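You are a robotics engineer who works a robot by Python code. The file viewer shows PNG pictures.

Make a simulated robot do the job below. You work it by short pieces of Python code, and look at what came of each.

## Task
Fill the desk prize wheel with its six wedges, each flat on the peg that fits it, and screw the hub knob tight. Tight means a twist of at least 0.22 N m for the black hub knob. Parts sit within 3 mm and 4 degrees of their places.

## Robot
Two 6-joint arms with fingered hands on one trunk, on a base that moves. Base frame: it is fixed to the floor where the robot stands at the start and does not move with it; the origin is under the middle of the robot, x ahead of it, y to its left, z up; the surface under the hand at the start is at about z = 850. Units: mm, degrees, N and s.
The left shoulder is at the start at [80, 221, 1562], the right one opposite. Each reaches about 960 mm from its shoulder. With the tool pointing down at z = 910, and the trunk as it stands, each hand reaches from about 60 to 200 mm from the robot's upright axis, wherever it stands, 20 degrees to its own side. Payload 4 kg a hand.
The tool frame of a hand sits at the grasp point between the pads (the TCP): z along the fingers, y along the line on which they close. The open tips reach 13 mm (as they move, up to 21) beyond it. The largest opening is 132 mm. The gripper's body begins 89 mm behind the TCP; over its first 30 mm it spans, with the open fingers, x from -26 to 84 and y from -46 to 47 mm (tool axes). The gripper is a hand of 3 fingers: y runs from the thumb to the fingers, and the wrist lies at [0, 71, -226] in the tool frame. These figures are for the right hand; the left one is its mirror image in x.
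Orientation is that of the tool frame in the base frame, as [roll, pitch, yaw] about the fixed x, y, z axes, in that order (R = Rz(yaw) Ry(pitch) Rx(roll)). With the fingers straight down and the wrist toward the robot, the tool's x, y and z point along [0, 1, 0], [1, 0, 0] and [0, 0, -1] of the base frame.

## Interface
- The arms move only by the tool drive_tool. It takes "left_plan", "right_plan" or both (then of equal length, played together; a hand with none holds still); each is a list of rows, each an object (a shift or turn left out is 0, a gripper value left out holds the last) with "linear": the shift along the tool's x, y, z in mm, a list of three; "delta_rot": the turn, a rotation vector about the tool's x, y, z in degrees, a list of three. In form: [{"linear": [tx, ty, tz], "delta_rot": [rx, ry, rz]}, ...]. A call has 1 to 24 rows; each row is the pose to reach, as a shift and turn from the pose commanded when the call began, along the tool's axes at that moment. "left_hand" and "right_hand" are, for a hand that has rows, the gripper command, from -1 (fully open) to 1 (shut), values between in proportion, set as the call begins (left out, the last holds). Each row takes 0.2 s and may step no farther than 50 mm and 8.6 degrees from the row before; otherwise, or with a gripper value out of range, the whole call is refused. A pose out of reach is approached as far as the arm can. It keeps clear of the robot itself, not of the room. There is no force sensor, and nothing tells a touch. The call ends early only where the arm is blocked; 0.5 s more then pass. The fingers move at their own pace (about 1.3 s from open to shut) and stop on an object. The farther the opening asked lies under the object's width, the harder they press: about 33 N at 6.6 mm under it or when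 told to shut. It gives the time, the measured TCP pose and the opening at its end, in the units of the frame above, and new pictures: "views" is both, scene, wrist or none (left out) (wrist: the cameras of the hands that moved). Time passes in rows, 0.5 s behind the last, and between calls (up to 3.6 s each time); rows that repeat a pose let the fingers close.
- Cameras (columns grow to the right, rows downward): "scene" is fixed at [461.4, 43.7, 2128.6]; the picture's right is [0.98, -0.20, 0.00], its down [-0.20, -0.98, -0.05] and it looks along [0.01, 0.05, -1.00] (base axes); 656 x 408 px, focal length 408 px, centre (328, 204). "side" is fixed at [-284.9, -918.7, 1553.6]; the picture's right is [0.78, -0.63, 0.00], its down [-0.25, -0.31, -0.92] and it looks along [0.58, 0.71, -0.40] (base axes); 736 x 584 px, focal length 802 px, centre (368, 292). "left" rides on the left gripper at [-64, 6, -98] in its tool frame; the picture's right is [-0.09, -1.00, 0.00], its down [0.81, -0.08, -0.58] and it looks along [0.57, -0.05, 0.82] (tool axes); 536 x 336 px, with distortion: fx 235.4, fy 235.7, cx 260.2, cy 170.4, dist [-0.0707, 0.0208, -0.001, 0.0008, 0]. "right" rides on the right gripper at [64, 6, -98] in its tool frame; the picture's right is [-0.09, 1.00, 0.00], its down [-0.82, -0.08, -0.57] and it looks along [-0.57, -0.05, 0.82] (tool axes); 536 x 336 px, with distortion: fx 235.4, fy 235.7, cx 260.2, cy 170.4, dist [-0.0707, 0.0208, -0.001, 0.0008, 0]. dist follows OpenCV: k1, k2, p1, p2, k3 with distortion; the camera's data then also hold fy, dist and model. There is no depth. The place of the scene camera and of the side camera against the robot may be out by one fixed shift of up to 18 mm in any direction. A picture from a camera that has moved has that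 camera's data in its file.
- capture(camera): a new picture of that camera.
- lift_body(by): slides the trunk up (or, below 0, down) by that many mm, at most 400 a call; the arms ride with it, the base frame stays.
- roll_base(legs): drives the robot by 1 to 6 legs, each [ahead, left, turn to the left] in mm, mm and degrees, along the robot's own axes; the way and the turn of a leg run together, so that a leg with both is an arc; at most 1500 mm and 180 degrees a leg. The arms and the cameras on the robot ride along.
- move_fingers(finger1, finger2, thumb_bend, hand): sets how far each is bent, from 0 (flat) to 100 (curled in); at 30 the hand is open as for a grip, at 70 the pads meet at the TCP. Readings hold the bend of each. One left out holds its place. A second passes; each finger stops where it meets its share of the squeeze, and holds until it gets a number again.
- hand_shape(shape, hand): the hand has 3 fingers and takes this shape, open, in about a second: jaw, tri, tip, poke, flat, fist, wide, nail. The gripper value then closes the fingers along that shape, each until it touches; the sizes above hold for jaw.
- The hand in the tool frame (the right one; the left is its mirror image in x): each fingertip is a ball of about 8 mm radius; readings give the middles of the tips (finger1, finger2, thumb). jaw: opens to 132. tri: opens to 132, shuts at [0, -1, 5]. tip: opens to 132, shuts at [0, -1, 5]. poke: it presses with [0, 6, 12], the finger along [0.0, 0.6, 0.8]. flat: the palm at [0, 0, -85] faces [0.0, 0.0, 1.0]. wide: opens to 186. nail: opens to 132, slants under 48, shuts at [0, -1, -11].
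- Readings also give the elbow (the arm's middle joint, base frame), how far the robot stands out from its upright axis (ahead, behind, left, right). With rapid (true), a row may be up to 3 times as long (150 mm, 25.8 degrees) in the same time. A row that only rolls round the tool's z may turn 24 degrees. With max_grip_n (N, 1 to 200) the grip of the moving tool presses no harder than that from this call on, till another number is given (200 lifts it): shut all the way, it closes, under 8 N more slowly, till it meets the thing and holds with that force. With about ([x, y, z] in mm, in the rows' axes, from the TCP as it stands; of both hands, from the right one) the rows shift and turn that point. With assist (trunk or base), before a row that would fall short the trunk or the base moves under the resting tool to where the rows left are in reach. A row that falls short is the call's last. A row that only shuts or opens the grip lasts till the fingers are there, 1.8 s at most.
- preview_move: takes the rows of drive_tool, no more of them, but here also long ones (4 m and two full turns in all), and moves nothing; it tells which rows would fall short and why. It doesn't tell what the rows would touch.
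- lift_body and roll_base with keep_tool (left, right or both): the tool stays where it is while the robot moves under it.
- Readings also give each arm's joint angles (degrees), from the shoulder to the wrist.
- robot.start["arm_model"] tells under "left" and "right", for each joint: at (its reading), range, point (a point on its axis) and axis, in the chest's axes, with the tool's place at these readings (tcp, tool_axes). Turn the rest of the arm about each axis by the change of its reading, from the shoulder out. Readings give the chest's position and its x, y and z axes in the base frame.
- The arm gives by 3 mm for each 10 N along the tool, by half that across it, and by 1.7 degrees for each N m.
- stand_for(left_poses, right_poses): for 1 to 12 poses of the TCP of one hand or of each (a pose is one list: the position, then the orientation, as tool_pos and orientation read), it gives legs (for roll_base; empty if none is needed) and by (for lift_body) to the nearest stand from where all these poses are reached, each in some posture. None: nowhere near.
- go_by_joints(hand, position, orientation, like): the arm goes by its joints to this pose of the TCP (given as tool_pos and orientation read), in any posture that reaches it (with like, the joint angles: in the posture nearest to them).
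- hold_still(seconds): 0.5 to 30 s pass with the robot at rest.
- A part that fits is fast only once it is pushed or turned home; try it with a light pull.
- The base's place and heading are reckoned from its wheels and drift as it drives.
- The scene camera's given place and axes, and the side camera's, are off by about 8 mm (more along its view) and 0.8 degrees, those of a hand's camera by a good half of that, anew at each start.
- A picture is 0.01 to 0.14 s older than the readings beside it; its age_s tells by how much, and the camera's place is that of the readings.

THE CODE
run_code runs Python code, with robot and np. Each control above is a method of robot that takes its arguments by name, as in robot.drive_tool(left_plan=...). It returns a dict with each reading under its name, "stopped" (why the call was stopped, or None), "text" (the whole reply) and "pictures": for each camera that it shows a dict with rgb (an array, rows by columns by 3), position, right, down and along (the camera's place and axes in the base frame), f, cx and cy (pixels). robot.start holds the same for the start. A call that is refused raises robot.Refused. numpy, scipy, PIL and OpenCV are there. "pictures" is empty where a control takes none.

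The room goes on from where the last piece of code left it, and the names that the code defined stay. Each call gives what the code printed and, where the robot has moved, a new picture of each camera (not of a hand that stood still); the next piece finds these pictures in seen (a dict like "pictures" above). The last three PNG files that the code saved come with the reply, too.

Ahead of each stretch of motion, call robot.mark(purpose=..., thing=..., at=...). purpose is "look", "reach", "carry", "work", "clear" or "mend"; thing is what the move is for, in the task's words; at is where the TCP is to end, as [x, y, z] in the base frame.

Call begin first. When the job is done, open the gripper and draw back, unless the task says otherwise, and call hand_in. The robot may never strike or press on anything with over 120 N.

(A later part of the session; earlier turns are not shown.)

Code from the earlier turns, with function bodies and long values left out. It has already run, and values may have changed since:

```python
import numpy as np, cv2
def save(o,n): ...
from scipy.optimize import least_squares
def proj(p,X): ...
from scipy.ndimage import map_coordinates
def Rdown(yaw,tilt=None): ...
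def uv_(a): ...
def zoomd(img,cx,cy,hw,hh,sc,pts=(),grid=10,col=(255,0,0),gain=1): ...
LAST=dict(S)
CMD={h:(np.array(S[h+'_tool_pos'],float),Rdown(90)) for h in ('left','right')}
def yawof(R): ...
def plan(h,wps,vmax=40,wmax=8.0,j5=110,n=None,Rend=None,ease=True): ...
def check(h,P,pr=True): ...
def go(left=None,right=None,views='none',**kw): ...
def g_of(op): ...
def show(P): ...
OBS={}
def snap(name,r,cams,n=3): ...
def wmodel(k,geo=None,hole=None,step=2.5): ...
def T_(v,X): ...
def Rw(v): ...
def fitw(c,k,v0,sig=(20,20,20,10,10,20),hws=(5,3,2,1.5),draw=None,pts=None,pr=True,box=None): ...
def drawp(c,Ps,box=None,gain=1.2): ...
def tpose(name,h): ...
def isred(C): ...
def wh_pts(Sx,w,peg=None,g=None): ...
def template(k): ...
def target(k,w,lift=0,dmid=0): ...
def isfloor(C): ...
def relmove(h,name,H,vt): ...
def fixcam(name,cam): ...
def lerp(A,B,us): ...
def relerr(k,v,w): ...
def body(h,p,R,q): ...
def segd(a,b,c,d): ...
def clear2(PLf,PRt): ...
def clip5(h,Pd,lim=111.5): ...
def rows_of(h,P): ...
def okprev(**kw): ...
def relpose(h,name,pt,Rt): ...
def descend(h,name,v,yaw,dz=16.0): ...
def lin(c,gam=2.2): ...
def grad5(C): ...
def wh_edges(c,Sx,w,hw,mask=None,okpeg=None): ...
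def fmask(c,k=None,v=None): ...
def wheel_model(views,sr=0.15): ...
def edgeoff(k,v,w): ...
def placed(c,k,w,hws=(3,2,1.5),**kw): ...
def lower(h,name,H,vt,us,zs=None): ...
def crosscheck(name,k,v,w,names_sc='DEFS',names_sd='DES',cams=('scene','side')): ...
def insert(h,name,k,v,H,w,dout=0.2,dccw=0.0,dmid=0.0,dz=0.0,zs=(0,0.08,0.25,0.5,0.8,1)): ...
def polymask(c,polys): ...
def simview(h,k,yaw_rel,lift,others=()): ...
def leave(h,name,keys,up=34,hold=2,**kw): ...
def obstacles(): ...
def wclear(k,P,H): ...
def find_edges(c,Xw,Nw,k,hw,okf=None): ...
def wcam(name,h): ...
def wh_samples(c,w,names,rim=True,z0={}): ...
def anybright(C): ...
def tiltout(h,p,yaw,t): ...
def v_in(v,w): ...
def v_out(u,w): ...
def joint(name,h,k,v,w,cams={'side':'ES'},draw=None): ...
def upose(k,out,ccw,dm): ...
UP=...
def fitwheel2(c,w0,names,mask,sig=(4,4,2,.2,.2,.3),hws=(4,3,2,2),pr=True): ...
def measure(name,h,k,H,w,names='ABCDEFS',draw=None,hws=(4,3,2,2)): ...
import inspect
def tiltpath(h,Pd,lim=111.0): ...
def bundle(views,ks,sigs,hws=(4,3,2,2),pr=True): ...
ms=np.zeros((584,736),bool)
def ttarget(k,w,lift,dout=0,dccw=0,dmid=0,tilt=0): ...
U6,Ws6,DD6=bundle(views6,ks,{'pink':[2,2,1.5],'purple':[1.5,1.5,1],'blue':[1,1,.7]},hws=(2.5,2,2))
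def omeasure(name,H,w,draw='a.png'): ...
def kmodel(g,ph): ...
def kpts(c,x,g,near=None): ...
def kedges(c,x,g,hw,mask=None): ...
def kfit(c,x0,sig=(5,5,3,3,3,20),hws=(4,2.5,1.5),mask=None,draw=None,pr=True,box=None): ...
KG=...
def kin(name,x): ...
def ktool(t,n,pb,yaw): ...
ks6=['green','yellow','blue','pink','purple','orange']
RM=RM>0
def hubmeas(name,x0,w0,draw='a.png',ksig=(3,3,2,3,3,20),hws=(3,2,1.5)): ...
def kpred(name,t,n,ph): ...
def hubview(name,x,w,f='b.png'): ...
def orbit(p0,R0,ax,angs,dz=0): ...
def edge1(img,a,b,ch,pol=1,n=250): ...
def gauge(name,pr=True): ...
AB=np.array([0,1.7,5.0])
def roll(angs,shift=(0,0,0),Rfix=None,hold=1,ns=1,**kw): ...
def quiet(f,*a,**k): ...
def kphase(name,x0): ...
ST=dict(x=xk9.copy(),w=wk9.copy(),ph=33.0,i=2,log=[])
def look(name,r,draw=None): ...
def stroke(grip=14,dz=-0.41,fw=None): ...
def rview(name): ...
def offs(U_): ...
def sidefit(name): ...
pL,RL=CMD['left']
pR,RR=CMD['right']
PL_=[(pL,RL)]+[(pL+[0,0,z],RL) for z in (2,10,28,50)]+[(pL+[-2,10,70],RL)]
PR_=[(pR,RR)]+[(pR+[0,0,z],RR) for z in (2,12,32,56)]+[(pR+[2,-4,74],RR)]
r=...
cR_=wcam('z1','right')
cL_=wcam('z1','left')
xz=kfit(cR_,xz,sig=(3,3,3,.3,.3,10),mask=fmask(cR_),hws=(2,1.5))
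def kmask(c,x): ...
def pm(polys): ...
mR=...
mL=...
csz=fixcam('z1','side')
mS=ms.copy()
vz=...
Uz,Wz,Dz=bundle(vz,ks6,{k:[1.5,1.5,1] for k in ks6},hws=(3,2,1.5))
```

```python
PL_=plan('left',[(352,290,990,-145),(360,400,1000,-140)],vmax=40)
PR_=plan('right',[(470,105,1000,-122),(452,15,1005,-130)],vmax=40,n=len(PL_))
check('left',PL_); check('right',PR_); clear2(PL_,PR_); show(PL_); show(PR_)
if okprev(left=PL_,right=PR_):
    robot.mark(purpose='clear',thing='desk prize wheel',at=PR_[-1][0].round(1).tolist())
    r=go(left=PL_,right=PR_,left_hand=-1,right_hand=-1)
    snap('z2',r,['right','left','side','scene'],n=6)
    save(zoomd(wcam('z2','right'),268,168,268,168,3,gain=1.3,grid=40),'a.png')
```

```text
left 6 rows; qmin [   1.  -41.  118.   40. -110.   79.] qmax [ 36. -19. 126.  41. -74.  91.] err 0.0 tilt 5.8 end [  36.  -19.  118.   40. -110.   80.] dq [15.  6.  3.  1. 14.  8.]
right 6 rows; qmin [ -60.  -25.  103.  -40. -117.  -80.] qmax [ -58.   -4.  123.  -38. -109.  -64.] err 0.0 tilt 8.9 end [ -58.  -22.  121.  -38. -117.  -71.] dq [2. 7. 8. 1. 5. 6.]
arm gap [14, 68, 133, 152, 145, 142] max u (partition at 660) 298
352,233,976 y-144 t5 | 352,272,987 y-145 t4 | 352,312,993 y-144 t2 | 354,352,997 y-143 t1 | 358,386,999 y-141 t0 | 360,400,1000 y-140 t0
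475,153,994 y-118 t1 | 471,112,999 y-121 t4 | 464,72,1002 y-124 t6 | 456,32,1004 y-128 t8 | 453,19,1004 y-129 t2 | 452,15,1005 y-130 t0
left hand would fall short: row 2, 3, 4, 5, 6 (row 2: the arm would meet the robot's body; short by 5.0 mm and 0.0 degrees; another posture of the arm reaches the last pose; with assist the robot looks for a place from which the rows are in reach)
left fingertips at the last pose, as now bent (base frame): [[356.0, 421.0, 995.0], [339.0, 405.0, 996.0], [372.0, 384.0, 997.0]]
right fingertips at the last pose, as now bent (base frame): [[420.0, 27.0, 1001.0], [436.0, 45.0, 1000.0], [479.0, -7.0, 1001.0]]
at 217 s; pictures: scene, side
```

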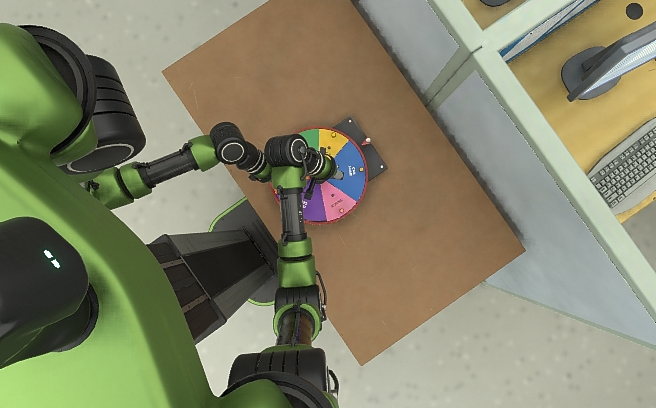

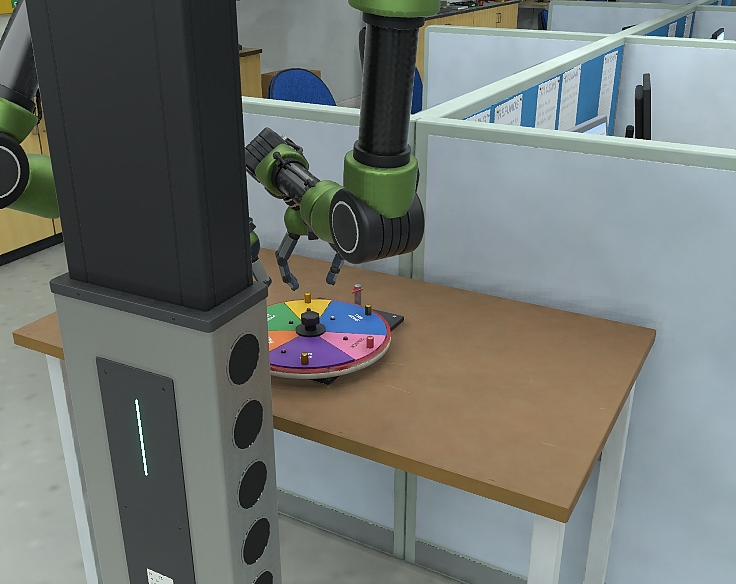

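```python
def rmask(name,c,x):
    op=OBS[name]['r']['right_opening']; m=fmask(c)|kmask(c,x)
    return m|(cv2.dilate(RM.astype(np.uint8),np.ones((3,3 if op<35 else 41)))>0)
def bundle2(names,extra={},ks=ks6,pr=True,free=True):
    V=[]
    for nm in names:
        c=wcam(nm,'right'); c.pop('mask',None); p,R=tpose(nm,'right')
        lg=[l for l in ST['log'] if l[0]==nm]; h=lg[0][2] if lg else 8.7
        x=kphase(nm,np.r_[475.6,180,880.3+h+KG['d2'],0,0,0]); x=kfit(c,x,sig=(3,3,2,.3,.3,10),mask=fmask(c),hws=(2,1.5),pr=False)
        mk=extra.get(nm,rmask(nm,c,x))
        _,W_,_=bundle([(c,np.r_[x[:2],880.3,0,0,0.1],'ABCDEF',mk,[2,2,2,.3,.3,.5],1)],ks,{k:[1,1,.6] for k in ks},hws=(3,2),pr=False)
        V.append((c,mk,x,W_[0]))
    nv=len(V); nk=len(ks); TP={k:template(k) for k in ks}
    y=np.r_[np.concatenate([np.r_[w,x[2]-w[2],x[5]] for c,mk,x,w in V]),np.concatenate([UP[k][[0,1,5]] for k in ks]),0,0,0]; y0=y.copy()
    sg=np.r_[np.tile([3,3,3,.4,.4,.6,1,5],nv),np.tile([3,3,2],nk),0.3,0.2,0.2] if free else np.r_[np.tile([3,3,3,.4,.4,.6,1,5],nv),np.tile([3,3,2],nk),1e-3,1e-3,1e-3]
    def up(y,i): a=y[8*nv+3*i:8*nv+3*i+3]; return np.r_[a[:2],7.5,0,0,a[2]]
    def kx(y,j): w=y[8*j:8*j+6]; return np.r_[w[:3]+Rw(w)[:,2]*y[8*j+6],w[3:5],y[8*j+7]]
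    MM={k:wmodel(k) for k in ks}
    for it in range(3):
        DD=[]
        for j,(c,mk,x,_) in enumerate(V):
            w=y[8*j:8*j+6]; c2=dict(c); c2['mask']=mk
            Sx,E,n=wh_edges(c,wh_samples(c,w,'ABCDEF',True,ks),w,1.5,mk,anybright); D=[]
            for i,k in enumerate(ks):
                X,N,Lb=MM[k]; v=v_out(up(y,i),w); e,n2,ok=find_edges(c2,T_(v,X),N@Rw(v).T,k,2 if it==0 else 1.3); ok&=(Lb!=3); D.append((X[ok],N[ok],Lb[ok],e[ok],n2[ok]))
            DD.append((Sx,E,n,D,kedges(c,kx(y,j),KG,1.5,fmask(c))))
        def f(y):
            r=[2*(y-y0)/sg]; b,dg,dR=y[-3:]
            for j,((c,mk,x,_),(Sx,E,n,D,(Ek,nk_,okk,near))) in enumerate(zip(V,DD)):
                w=y[8*j:8*j+6]
                if len(Sx): r.append(((proj(c,wh_pts(Sx,w)[0])-E)*n).sum(1)/np.array([0.5 if s[0]=='rim' else 0.4 for s in Sx]))
                r.append(((proj(c,kpts(c,kx(y,j),KG,near)[0][okk])-Ek)*nk_).sum(1)/0.3)
                for i,(X,N,Lb,e,n2) in enumerate(D):
                    if len(X): r.append((((proj(c,T_(v_out(up(y,i),w),X+N*(np.where(Lb<2,-dg,0)+np.where(Lb==2,dR,0))[:,None]))-e)*n2).sum(1)-b)/0.4)
            return np.concatenate(r)
        s=least_squares(f,y,loss='cauchy',f_scale=1.5); y=s.x
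    sd=2*np.sqrt(np.diag(np.linalg.pinv(s.jac.T@s.jac)))
    U_={k:up(y,i) for i,k in enumerate(ks)}
    print(names,'bias,dg,dR',y[-3:],'purple sd',sd[8*nv+12:8*nv+15],'turns',y[5:8*nv:8])
    for k in ks: print('%7s'%k,end=''); relerr(k,U_[k],np.zeros(6))
    offs(U_); return U_,y,V
UP.update(Uz)
Ua,ya,Va=bundle2(['r14','f14','z1'],extra={'z1':mR})
Up_,yp,Vp=bundle2(['r11','f11','r12','f12'])
```

```text
['r14', 'f14', 'z1'] bias,dg,dR [ 0.22 -0.25  0.04] purple sd [0.47 0.4  0.29] turns [0.5  0.35 0.46]
  green  hole-peg [0.36 1.57] (out 1.36, ccw -0.88) underside: hole 0.0 [0. 0. 0.] dmid -0.53 tilt [0. 0.] origin [-0.06  1.49] corner r [140.98 141.44]
 yellow  hole-peg [1.25 0.26] (out 0.89, ccw -0.91) underside: hole 0.0 [0. 0. 0.] dmid -0.09 tilt [0. 0.] origin [1.13 0.33] corner r [140.58 141.1 ]
   blue  hole-peg [ 1.23 -0.61] (out 1.28, ccw -0.49) underside: hole 0.0 [0. 0. 0.] dmid 0.03 tilt [0. 0.] origin [ 1.29 -0.67] corner r [140.64 141.37]
   pink  hole-peg [ 0.38 -0.19] (out 0.31, ccw 0.29) underside: hole 0.0 [0. 0. 0.] dmid 0.85 tilt [0. 0.] origin [-0.55 -0.5 ] corner r [140.   140.52]
 purple  hole-peg [1.27 1.89] (out -2.26, ccw -0.25) underside: hole 0.0 [0. 0. 0.] dmid 1.22 tilt [0. 0.] origin [0.4  3.12] corner r [136.87 138.9 ]
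 orange  hole-peg [-0.16  1.88] (out 0.57, ccw -1.80) underside: hole 0.0 [0. 0. 0.] dmid 0.23 tilt [0. 0.] origin [-0.35  2.31] corner r [139.87 141.68]
green offset at apex 1.49, centroid 1.91, hole 1.63, pin 2.16; turn -0.53
yellow offset at apex 1.17, centroid 1.27, hole 1.26, pin 1.31; turn -0.09
blue offset at apex 1.45, centroid 1.44, hole 1.43, pin 1.43; turn 0.03
pink offset at apex 0.74, centroid 0.75, hole 0.48, pin 1.25; turn 0.85
purple offset at apex 3.15, centroid 2.67, hole 1.81, pin 2.86; turn 1.22
orange offset at apex 2.33, centroid 1.99, hole 1.90, pin 1.86; turn 0.23
['r11', 'f11', 'r12', 'f12'] bias,dg,dR [ 0.27 -0.22  0.25] purple sd [0.25 0.24 0.16] turns [0.06 0.15 0.04 0.11]
  green  hole-peg [-0.41  1.11] (out 1.18, ccw 0.01) underside: hole 0.0 [0. 0. 0.] dmid -0.34 tilt [0. 0.] origin [-0.68  1.06] corner r [141.19 140.89]
 yellow  hole-peg [0.17 0.43] (out 0.45, ccw 0.09) underside: hole 0.0 [0. 0. 0.] dmid 0.26 tilt [0. 0.] origin [0.49 0.21] corner r [140.32 140.52]
   blue  hole-peg [ 0.69 -0.13] (out 0.70, ccw -0.07) underside: hole 0.0 [0. 0. 0.] dmid 0.34 tilt [0. 0.] origin [ 0.83 -0.52] corner r [140.35 140.94]
   pink  hole-peg [ 0.66 -0.2 ] (out 0.42, ccw 0.55) underside: hole 0.0 [0. 0. 0.] dmid 1.17 tilt [0. 0.] origin [-0.64 -0.68] corner r [140.06 140.7 ]
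 purple  hole-peg [1.6 1.1] (out -1.87, ccw 0.51) underside: hole 0.0 [0. 0. 0.] dmid 1.21 tilt [0. 0.] origin [0.74 2.32] corner r [137.67 138.74]
 orange  hole-peg [-0.13  1.21] (out 0.39, ccw -1.15) underside: hole 0.0 [0. 0. 0.] dmid 0.39 tilt [0. 0.] origin [-0.33  1.94] corner r [139.92 141.43]
green offset at apex 1.26, centroid 1.25, hole 1.18, pin 1.32; turn -0.34
yellow offset at apex 0.54, centroid 0.46, hole 0.45, pin 0.52; turn 0.26
blue offset at apex 0.98, centroid 0.87, hole 0.76, pin 0.92; turn 0.34
pink offset at apex 0.94, centroid 1.13, hole 0.76, pin 1.82; turn 1.17
purple offset at apex 2.43, centroid 2.45, hole 1.67, pin 2.88; turn 1.21
orange offset at apex 1.96, centroid 1.40, hole 1.24, pin 1.20; turn 0.39
at 217 s; pictures: none, as the robot has not moved
```

```python
def shiftof(a,b,box):
    x0,y0,x1,y1=box; g=lambda im:np.log(im.sum(2)+10).astype(np.float32)
    A_,B_=g(a),g(b); yy,xx=np.mgrid[y0:y1,x0:x1]
    def f(p): return (map_coordinates(B_,[yy+p[1],xx+p[0]],order=3)*p[2]+p[3]-A_[y0:y1,x0:x1]).ravel()
    return least_squares(f,[0,0,1,0]).x[:2]
a=OBS['f12']['left']['rgb']
for nm in ('f13','r14','f14'):
    b=OBS[nm]['left']['rgb']
    print(nm,'DAY OFF',shiftof(a,b,(436,158,482,198)),'purple pin',shiftof(a,b,(436,205,484,244)),'peg E',shiftof(a,b,(384,162,406,184)),'FILM',shiftof(a,b,(304,55,362,130)),'desk edge',shiftof(a,b,(190,238,372,275)))
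# local gaps in the sharp camera, before the clamp
Uq=Up_; c,mk,x,_=Vp[0]; w=yp[:6]
ims=[]
for k,ang in (('purple',255),('purple',238),('yellow',48),('green',135)):
    u=proj(c,w[:3]+Rw(w)@np.r_[141*uv_(ang),7]); 
    pts=[proj(c,[w[:3]+Rw(w)@np.r_[rr*uv_(a_),zz] for a_ in np.arange(ang-8,ang+8,0.7)]) for rr,zz in ((140,7.5),(141.3,6),(148.5,6))]
    ims.append(zoomd(c,round(u[0]),round(u[1]),24,20,16,pts,gain=1.4,col=(0,255,255)))
save(np.vstack([np.hstack(ims[:2]),np.hstack(ims[2:])]),'a.png')
c=wcam('r14','right'); save(zoomd(c,403,10,22,16,24,gain=1.8),'b.png')
```

```text
f13 DAY OFF [-0.01 -0.25] purple pin [ 0.   -0.11] peg E [0. 0.] FILM [0. 0.] desk edge [-0.    0.23]
r14 DAY OFF [-0.18 -0.05] purple pin [-0. -0.] peg E [ 0.   -0.21] FILM [0. 0.] desk edge [ 0.03 -0.1 ]
f14 DAY OFF [-0.03 -0.17] purple pin [-0.01 -0.24] peg E [-0.  -0.2] FILM [-0.03 -0.02] desk edge [0.02 0.19]
at 217 s; pictures: a.png, b.png
```

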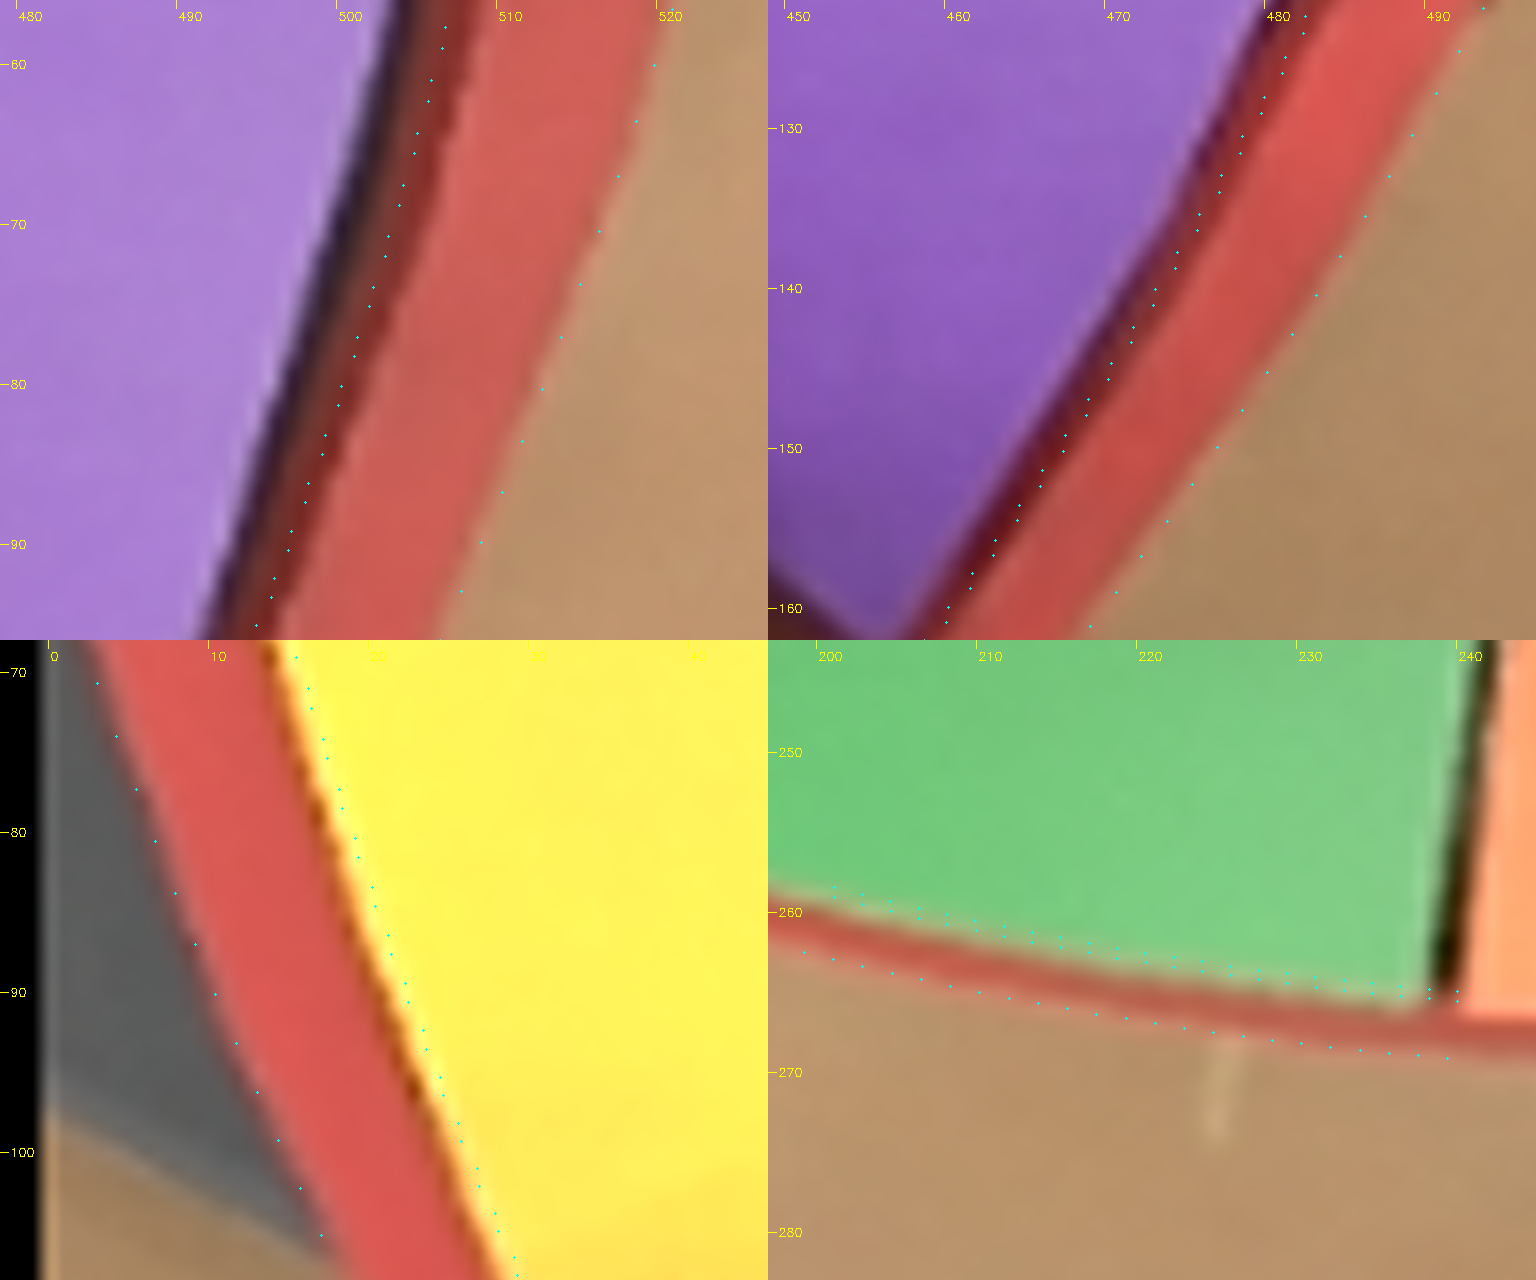

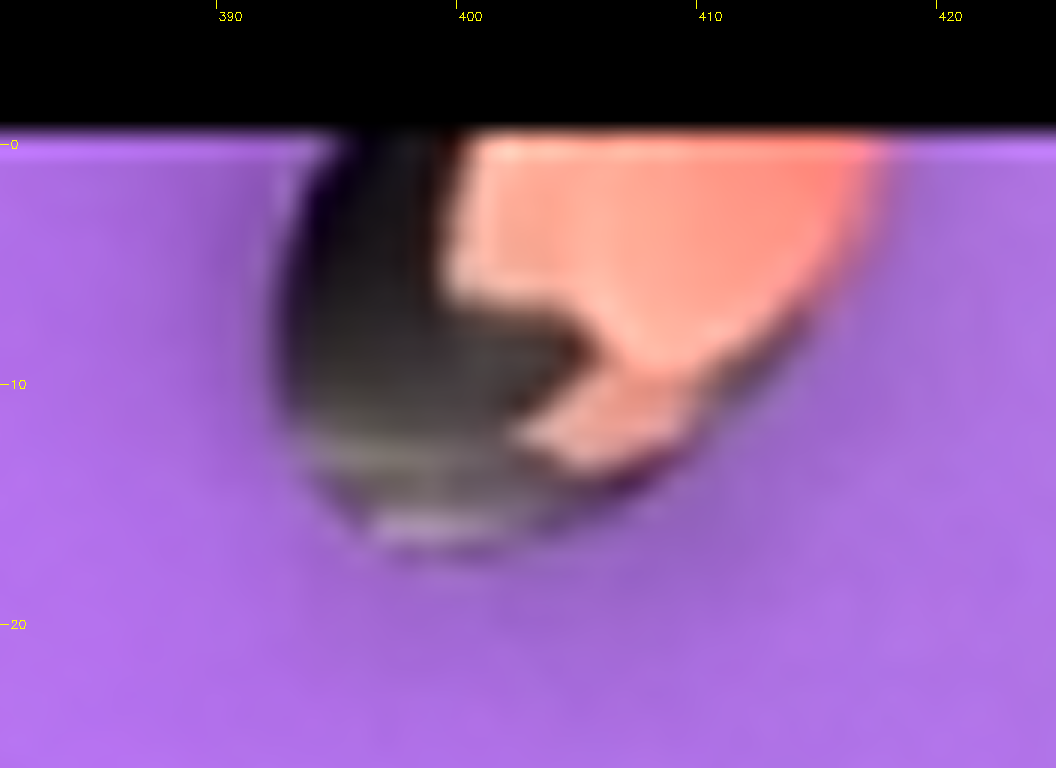

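```python
pc,Rc=OBS['f14']['cmd']['right']; AX=pc+Rc@AB; print(AX)
def athub(yaw,dz=0): R=Rdown(yaw); return (AX+[0,0,dz]-R@AB,R)
pe,Re=athub(-141,0.4); A=CMD['right']
us=(0.12,0.4,0.7,0.92,1,1); zs=(0.1,0.33,0.6,0.82,0.95,1)
P=[(np.r_[p[:2],A[0][2]+(pe[2]-A[0][2])*z],R) for (p,R),z in zip(lerp(A,(pe,Re),us),zs)]
check('right',P); show(P)
if okprev(right=P):
    robot.mark(purpose='mend',thing='hub knob',at=pe.round(1).tolist())
    r=go(right=P)
    look('r15',r,draw='a.png')
```

```text
[474.18 179.92 911.72]
right 6 rows; qmin [ -58.    1.   80.  -39. -112.  -78.] qmax [ -57.    6.   96.  -31. -109.  -53.] err 0.0 tilt 0.0 end [ -57.    6.   80.  -31. -111.  -53.] dq [1. 2. 5. 3. 2. 8.]
477,175,983 y-119 t0 | 476,176,966 y-126 t0 | 475,177,946 y-133 t0 | 475,178,930 y-139 t0 | 475,178,920 y-140 t0 | 475,178,917 y-140 t0
right t 218.2 pos [477.1 178.3 917.6] ori [-179.9, -0.2, -141.3] d [ 1.85 -0.29  0.48] dr [-0.2   0.09 -0.3 ] open 50.8 q [-56.8, 5.4, 0.0, 79.5, -30.9, -111.0, -53.0] stopped None
r15 knob in tool [ 1.33  1.22 -2.12] phase 34.4 height 8.63 gauge 446.14 455.91 wheel turn 0.20 | L [353.8, 213.1, 969.8] 20.0 | R op 50.8 [-179.9, -0.2, -141.3]
at 218 s; pictures: scene, right, side, a.png
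```

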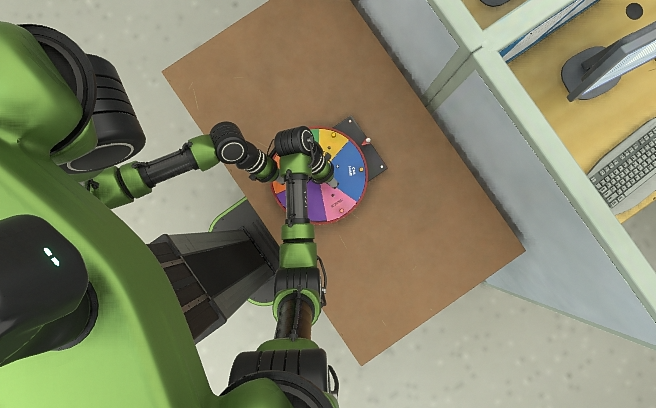

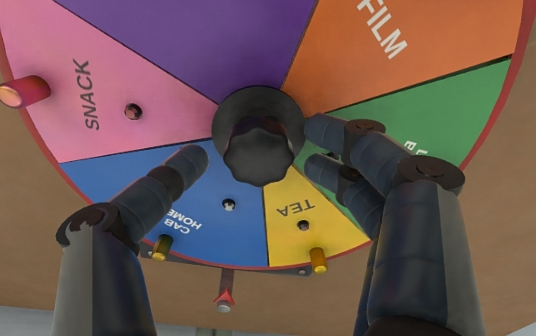

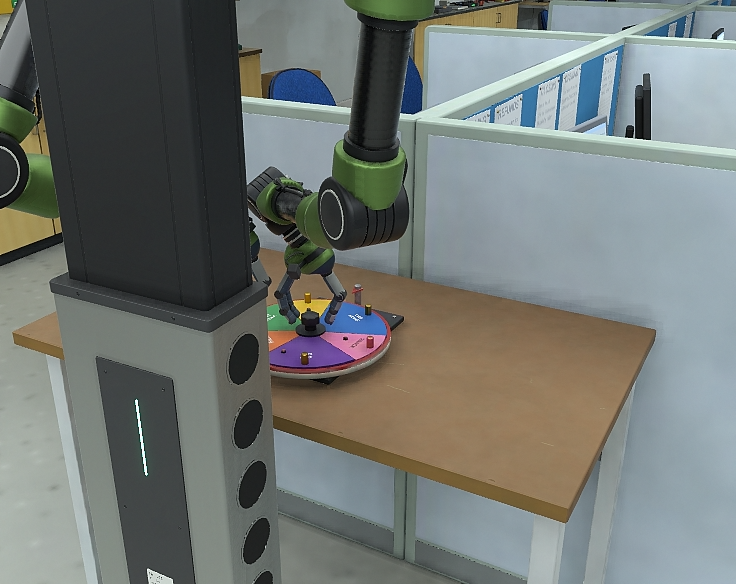

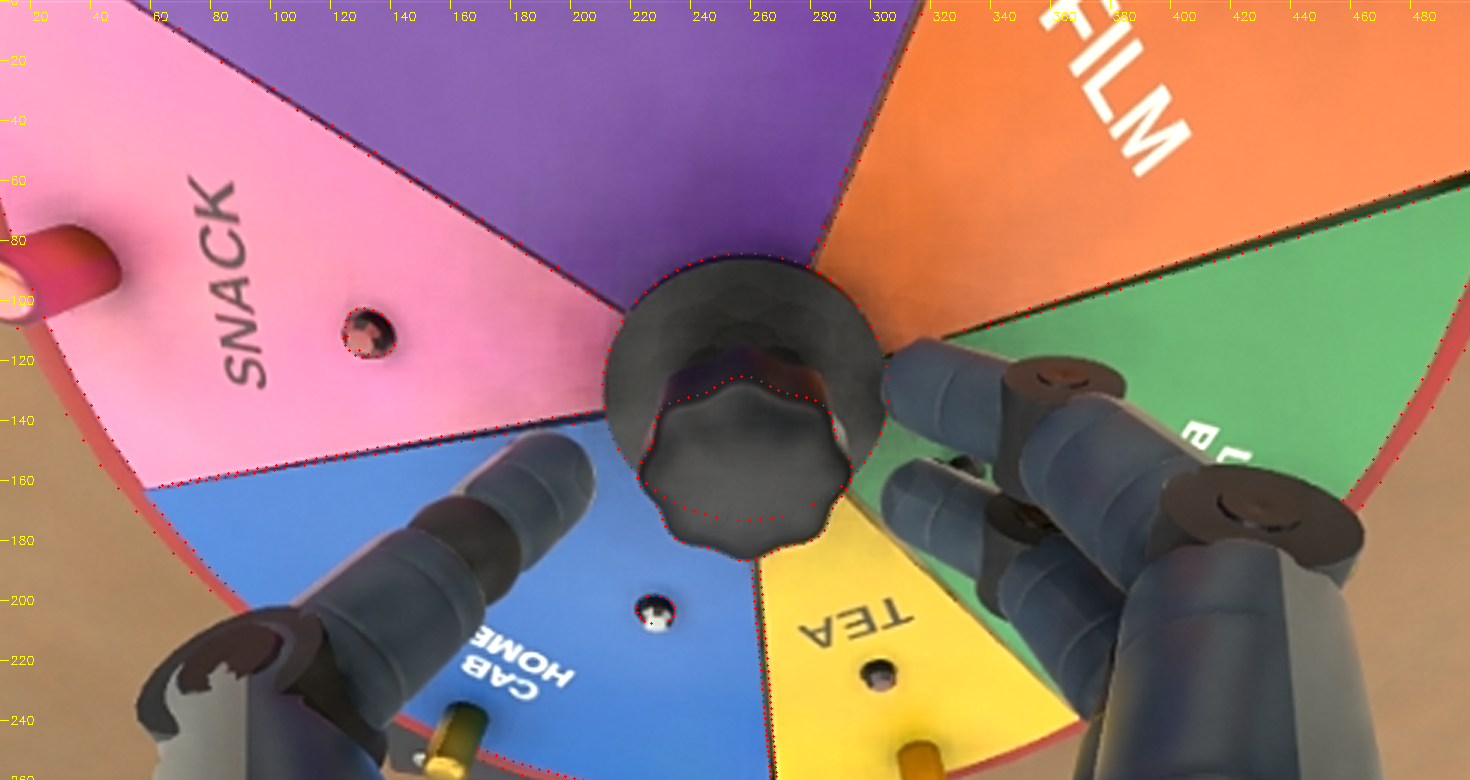

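```python
src=inspect.getsource(roll).replace("purpose='work'","purpose=kw.pop('purpose','work')"); exec(src)
r=roll(-np.array([2.5,4,5.5,6]),shift=CMD['right'][1]@np.array([0.6,0,0]),hold=2,right_hand=1,max_grip_n=33,purpose='mend')
look('f15',r,draw='a.png'); print(r['right_fingertips'],r['chest position'],yawof(CMD['right'][1])); sidefit('f15')
```

```text
right t 220.8 pos [477.6 179.6 915.8] ori [179.7, -0.1, -123.8] d [ 2.46  0.99 -1.32] dr [ 0.08  0.31 -0.8 ] open 28.8 q [-58.4, 2.5, 0.0, 82.9, -36.1, -102.6, -66.8] stopped None
code115:4: RuntimeWarning: invalid value encountered in divide
  j=g.argmax(); w=np.clip(g-0.5*g[j],0,None)*(np.abs(t-t[j])*L<3); return a+(b-a)*(t*w).sum()/w.sum()
Traceback (most recent call last):
  File "code131", line 3, in <module>
    look('f15',r,draw='a.png'); print(r['right_fingertips'],r['chest position'],yawof(CMD['right'][1])); sidefit('f15')
    ~~~~^^^^^^^^^^^^^^^^^^^^^^
  File "code118", line 15, in look
    t,n=quiet(kin,name,x); g=gauge(name,False); ph=(x[5]-w[5])%45; h=x[2]-KG['d2']-w[2]
                             ~~~~~^^^^^^^^^^^^
  File "code115", line 7, in gauge
    E=np.array([edge1(img,(472,y),(428,y),lr)[0] for y in (4,10,16,22)]); T=np.array([edge1(img,(e+1,y),(e+12,y),lb)[0] for e,y in zip(E,(4,10,16,22))])
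                                                                                      ~~~~~^^^^^^^^^^^^^^^^^^^^^^^^^
  File "code115", line 3, in edge1
    C=np.mean([samp(img,a+t[:,None]*(b-a)+k*q) for k in(-1,0,1)],0); I=ch(C); g=np.gradient(gaussian_filter1d(I,n/L*0.5))*pol
                                                                                            ~~~~~~~~~~~~~~~~~^^^^^^^^^^^
ValueError: cannot convert float NaN to integer
at 221 s; pictures: scene, right, side, a.png
```

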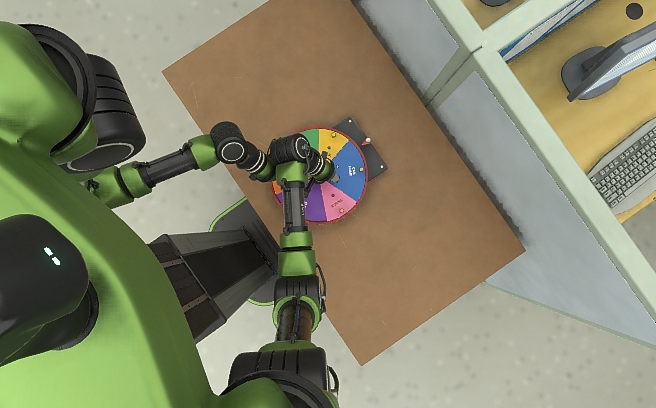

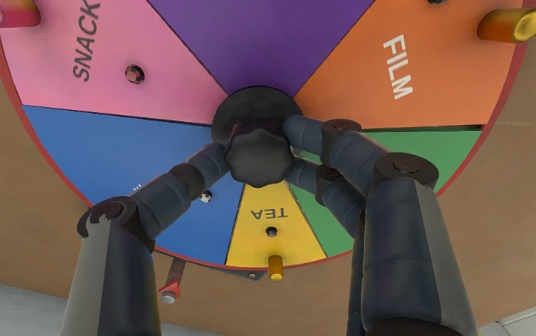

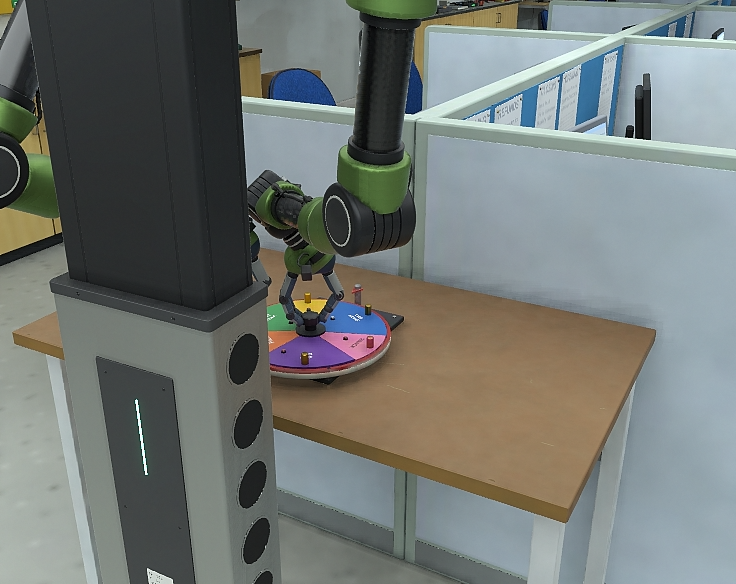

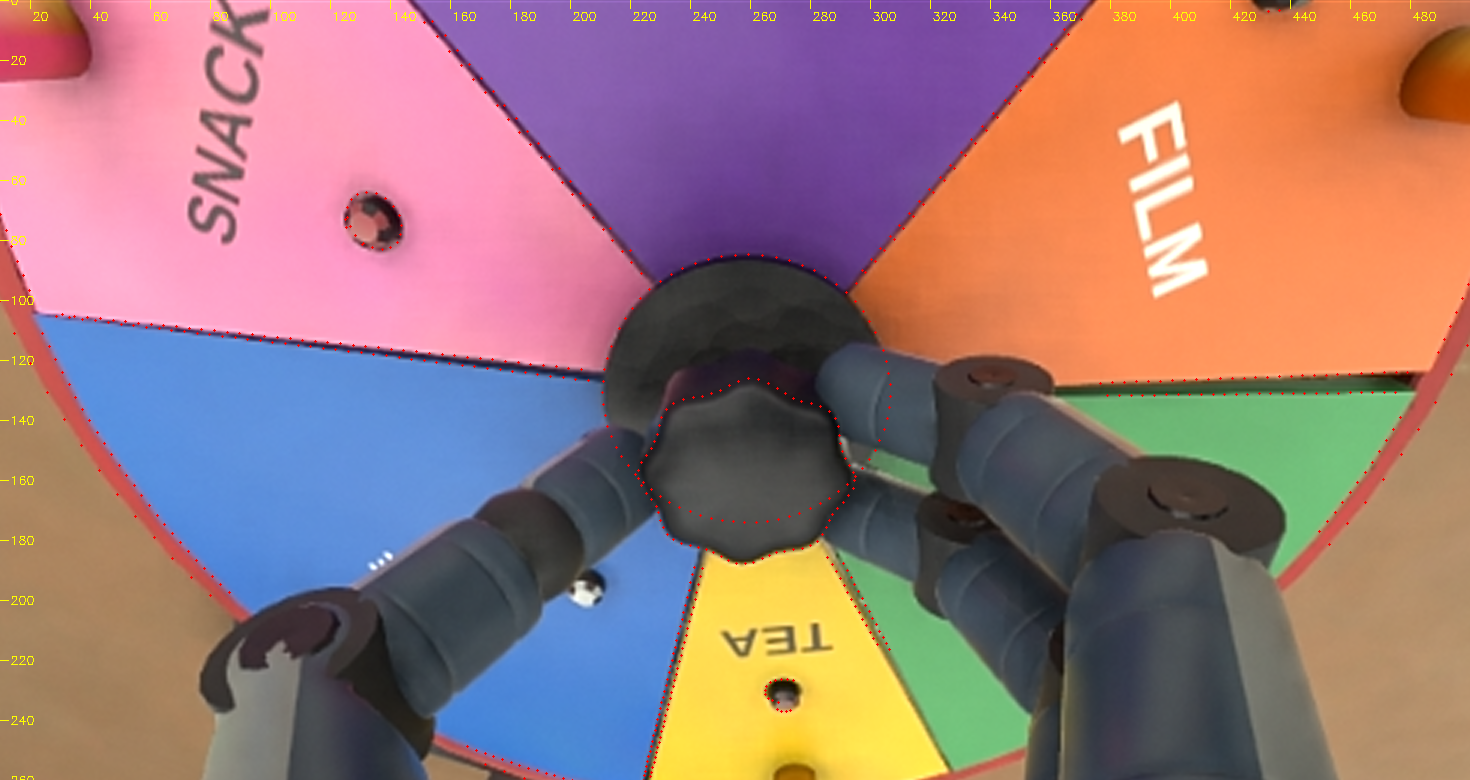

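```python
def look(name,r,draw=None,take=True):
    if take: snap(name,r,['right','side'])
    x=kphase(name,ST['x']*[1,1,1,0,0,1]); x,w,U_=quiet(hubmeas,name,x,ST['w']*[1,1,1,0,0,1],draw=draw,ksig=(2,2,1,.4,.4,10),hws=(2,1.5))
    t,n=quiet(kin,name,x); ph=(x[5]-w[5])%45; h=x[2]-KG['d2']-w[2]
    ST.update(x=x,w=w,t=t,U=U_); ST['log'].append((name,ph,h,None,w[5]))
    print(name,'knob in tool',t,'phase %.1f height %.2f wheel turn %.2f'%(ph,h,w[5]),'| R op',r['right_opening'],r['right_orientation'],'wrist give %.2f'%(yawof(tpose(name,'right')[1])-yawof(CMD['right'][1])))
look('f15',LAST,take=False); sidefit('f15'); print(LAST['chest position'])
pp=Ws6[2]*0; pin0=np.r_[475.3,179.9]+UP['purple'][:2]+[128*np.cos(0)*0,0]; print(pin0,UP['purple'])
Rp=Rdown(-62); d=Rp[:2,1]; print(d)
pP=np.r_[pin0-d*(14+4)+d*31.5,903.5]; print(pP)
Pt=[athub(y) for y in(-100,-80,-62)]+[(athub(-62)[0]+[0,0,24],Rp),(pP+[0,0,30],Rp),(pP,Rp),(pP+np.r_[d*8,0],Rp)]
print(robot.preview_move(right_plan=rows_of('right',Pt))['text']); check('right',Pt); clear2([CMD['left']],Pt)
```

```text
f15 knob in tool [ 1.26  1.52 -2.93] phase 2.5 height 8.82 wheel turn 0.39 | R op 28.8 [179.7, -0.1, -123.8] wrist give -0.86
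f15 side wheel [475.4  180.98 880.61   0.06  -0.06   0.56]
[202.4, 1.5, 1581.8]
[395.59  82.93] [ -79.71  -96.97    7.5     0.      0.   -128.87]
[-0.88 -0.47]
[383.67  76.59 903.5 ]
every row is in reach
right fingertips at the last pose, as now bent (base frame): [[364.0, 52.0, 899.0], [355.0, 74.0, 899.0], [397.0, 83.0, 901.0]]
right 7 rows; qmin [ -79.  -24.   88.  -40.  -89. -120.] qmax [-57.  -2. 110. -34. -64. -85.] err 0.0 tilt 0.0 end [-79. -24. 105. -40. -73. -96.] dq [20. 16. 11.  6. 14. 19.]
arm gap [-28, -17, -3, 4, 27, 28, 30] max u (partition at 660) 280
at 221 s; pictures: scene, side
```

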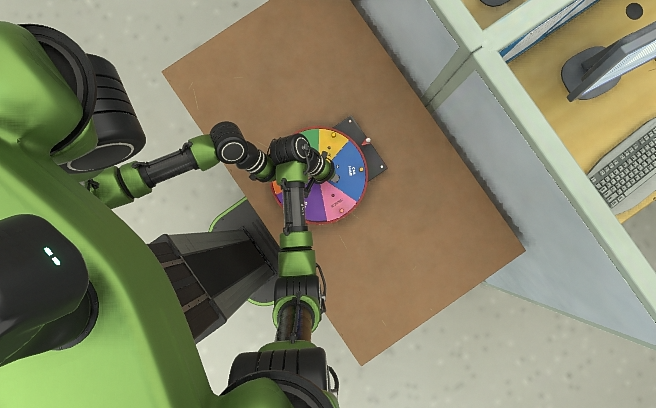

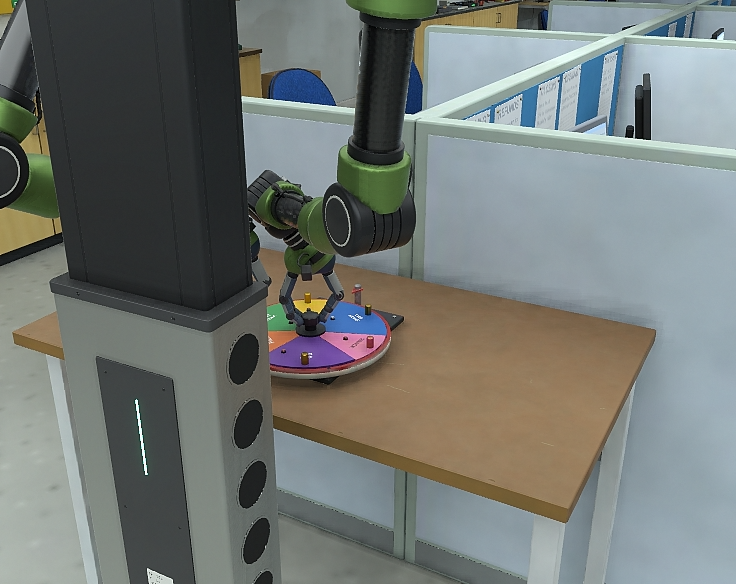

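```python
t=roll(-np.array([7,14,18,15,7.]),hold=0,shift=(0,0,0.2),dry=True); print(t)
if 'every row is in reach' in t:
    r=roll(-np.array([7,14,18,15,7.]),hold=0,shift=(0,0,0.2),purpose='mend')
    look('f16',r,draw='a.png'); sidefit('f16')
    U16,y16,V16=bundle2(['f16'])
    for wp in ([(385,280,980,-150),(430,400,990,-150)],[(400,280,975,-155),(450,400,985,-155)],[(380,290,975,-160),(400,420,975,-150)]):
        PL_=plan('left',wp,vmax=40); check('left',PL_); print(okprev(left=PL_))
```

```text
every row is in reach
right fingertips at the last pose, as now bent (base frame): [[463.0, 159.0, 913.0], [454.0, 181.0, 913.0], [496.0, 190.0, 915.0]]
right t 222.4 pos [476.3 181.1 916. ] ori [179.8, 0.0, -62.6] d [ 1.09  0.76 -1.32] dr [-0.09  0.18 -0.6 ] open 28.8 q [-57.6, -8.2, 0.0, 94.3, -34.9, -64.4, -116.9] stopped None
f16 knob in tool [ 1.14  1.46 -2.79] phase 20.5 height 9.11 wheel turn 0.28 | R op 28.8 [179.8, 0.0, -62.6] wrist give -0.55
f16 side wheel [475.44 181.01 880.61   0.06  -0.05   0.47]
['f16'] bias,dg,dR [ 0.3  -0.35  0.27] purple sd [0.71 0.59 0.5 ] turns [0.34]
  green  hole-peg [0.03 1.51] (out 1.41, ccw -0.54) underside: hole 0.0 [0. 0. 0.] dmid -0.40 tilt [0. 0.] origin [-0.29  1.45] corner r [141.13 141.35]
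 yellow  hole-peg [0.88 0.7 ] (out 1.06, ccw -0.37) underside: hole 0.0 [0. 0. 0.] dmid 0.03 tilt [0. 0.] origin [0.91 0.67] corner r [140.86 141.13]
   blue  hole-peg [ 0.84 -0.11] (out 0.85, ccw -0.03) underside: hole 0.0 [0. 0. 0.] dmid 0.05 tilt [0. 0.] origin [ 0.91 -0.19] corner r [140.61 140.76]
   pink  hole-peg [ 0.13 -0.25] (out 0.28, ccw 0.04) underside: hole 0.0 [0. 0. 0.] dmid 1.03 tilt [0. 0.] origin [-1.   -0.66] corner r [139.8  140.69]
 purple  hole-peg [0.73 1.14] (out -1.34, ccw -0.18) underside: hole 0.0 [0. 0. 0.] dmid 1.27 tilt [0. 0.] origin [-0.17  2.45] corner r [137.56 139.61]
 orange  hole-peg [ 0.02 -0.17] (out -0.06, ccw 0.16) underside: hole 0.0 [0. 0. 0.] dmid 0.41 tilt [0. 0.] origin [-0.17  0.6 ] corner r [140.05 140.5 ]
green offset at apex 1.48, centroid 1.69, hole 1.52, pin 1.84; turn -0.40
yellow offset at apex 1.13, centroid 1.12, hole 1.12, pin 1.11; turn 0.03
blue offset at apex 0.93, centroid 0.92, hole 0.91, pin 0.92; turn 0.05
pink offset at apex 1.20, centroid 0.56, hole 0.26, pin 1.16; turn 1.03
purple offset at apex 2.45, centroid 1.79, hole 0.90, pin 2.11; turn 1.27
orange offset at apex 0.62, centroid 0.32, hole 0.23, pin 0.48; turn 0.41
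left 7 rows; qmin [  -3.  -40.  109.   40. -108.   82.] qmax [ 24. -11. 125.  40. -73.  93.] err 0.0 tilt 5.9 end [  24.  -11.  109.   40. -108.   82.] dq [ 9.  6.  4.  1. 12.  6.]
True
left 7 rows; qmin [  -4.  -39.  106.   40. -109.   80.] qmax [ 21.  -8. 124.  40. -74.  93.] err 0.0 tilt 5.9 end [  21.   -8.  106.   40. -109.   80.] dq [ 8.  7.  4.  1. 13.  7.]
True
left 7 rows; qmin [  -4.  -40.  107.   38. -110.   72.] qmax [ 31. -11. 124.  40. -73.  92.] err 0.0 tilt 6.1 end [  31.  -11.  107.   39. -110.   75.] dq [10.  6.  4.  1. 15. 10.]
True
at 222 s; pictures: scene, right, side, a.png
```

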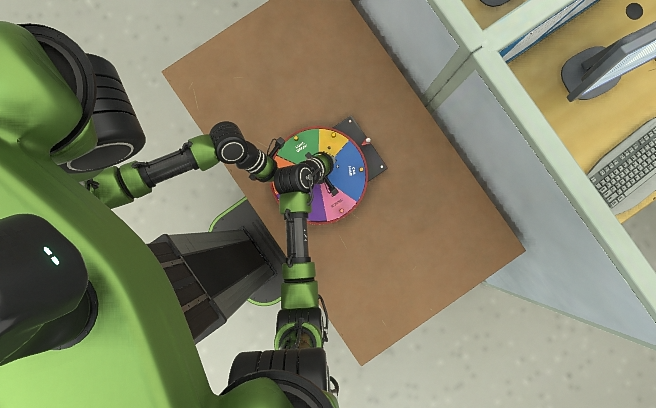

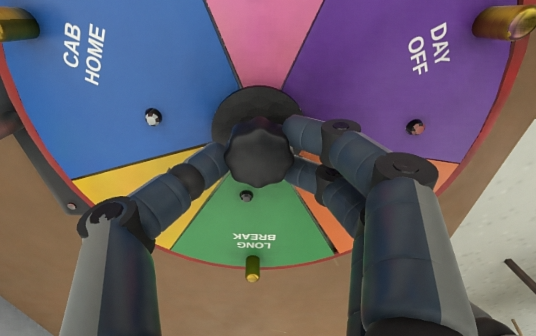

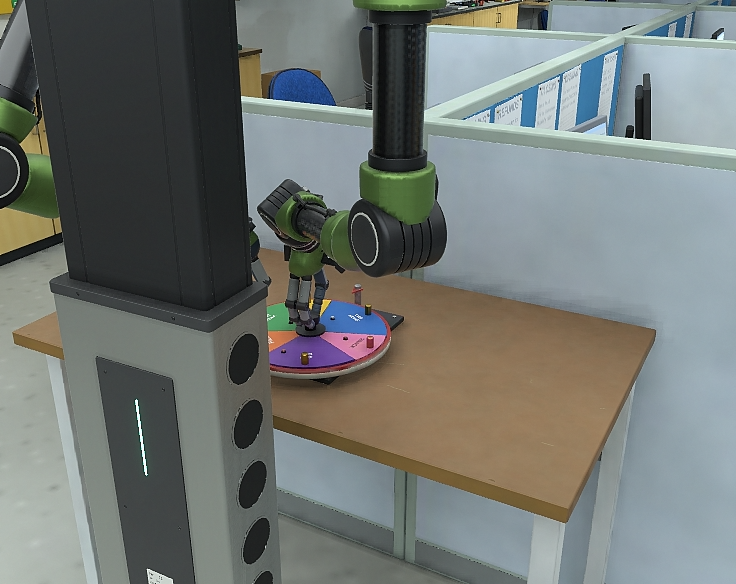

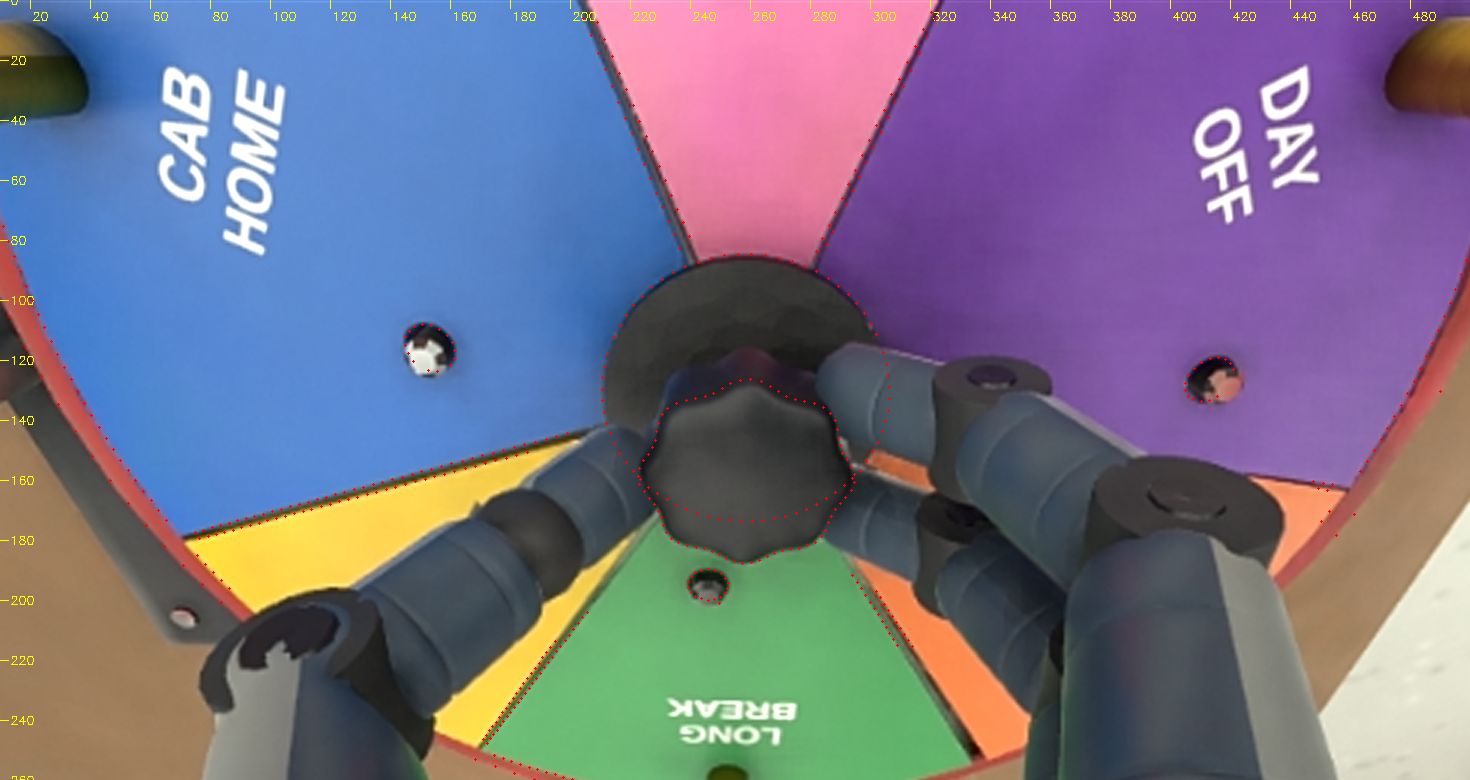

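```python
UP.update(U16)
pin0=np.r_[475.3,179.9]+U16['purple'][:2]; p0,R0=CMD['right']; d=R0[:2,1]
pP=np.r_[pin0+d*13-[1.3,0.3],903.0]; print(pP)
PR_=plan('right',[(p0[0],p0[1],p0[2]+22,-62),(430,128,941,-62),(pP[0]+1,pP[1]+1,928,-62),(*pP,-62)],vmax=30)
PR_=[CMD['right']]+PR_
PL_=[CMD['left']]+plan('left',[(385,280,980,-150),(430,400,990,-150)],vmax=40,n=len(PR_)-1)
show(PR_); check('right',PR_); clear2(PL_,PR_)
for p,R in PR_:
    tips=np.array([[12,30,5],[-12,30,5],[0,-31,4]])@R.T+p
    print('knob gap %.0f'%min(max(np.linalg.norm(t[:2]-[474.2,179.9])-8-17.8,t[2]-8-920) for t in tips),end=' | ')
print(okprev(left=PL_,right=PR_))
```

```text
[381.91  76.37 903.  ]
475,180,917 y-62 t0 | 475,180,932 y-62 t0 | 461,164,940 y-61 t0 | 443,143,940 y-61 t0 | 424,122,940 y-61 t0 | 406,101,938 y-61 t0 | 387,82,932 y-61 t0 | 382,76,912 y-62 t0 | 381,76,903 y-62 t0
right 9 rows; qmin [ -77.  -24.   95.  -40.  -75. -120.] qmax [-57.  -8. 110. -34. -64. -97.] err 0.0 tilt 0.0 end [-77. -23. 104. -40. -72. -97.] dq [5. 3. 4. 1. 2. 5.]
arm gap [-3, 3, 12, 40, 78, 114, 108, 107, 110] max u (partition at 660) 366
knob gap 5 | knob gap 5 | knob gap 9 | knob gap 9 | knob gap 22 | knob gap 50 | knob gap 76 | knob gap 84 | knob gap 84 | True
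at 222 s; pictures: scene, side
```

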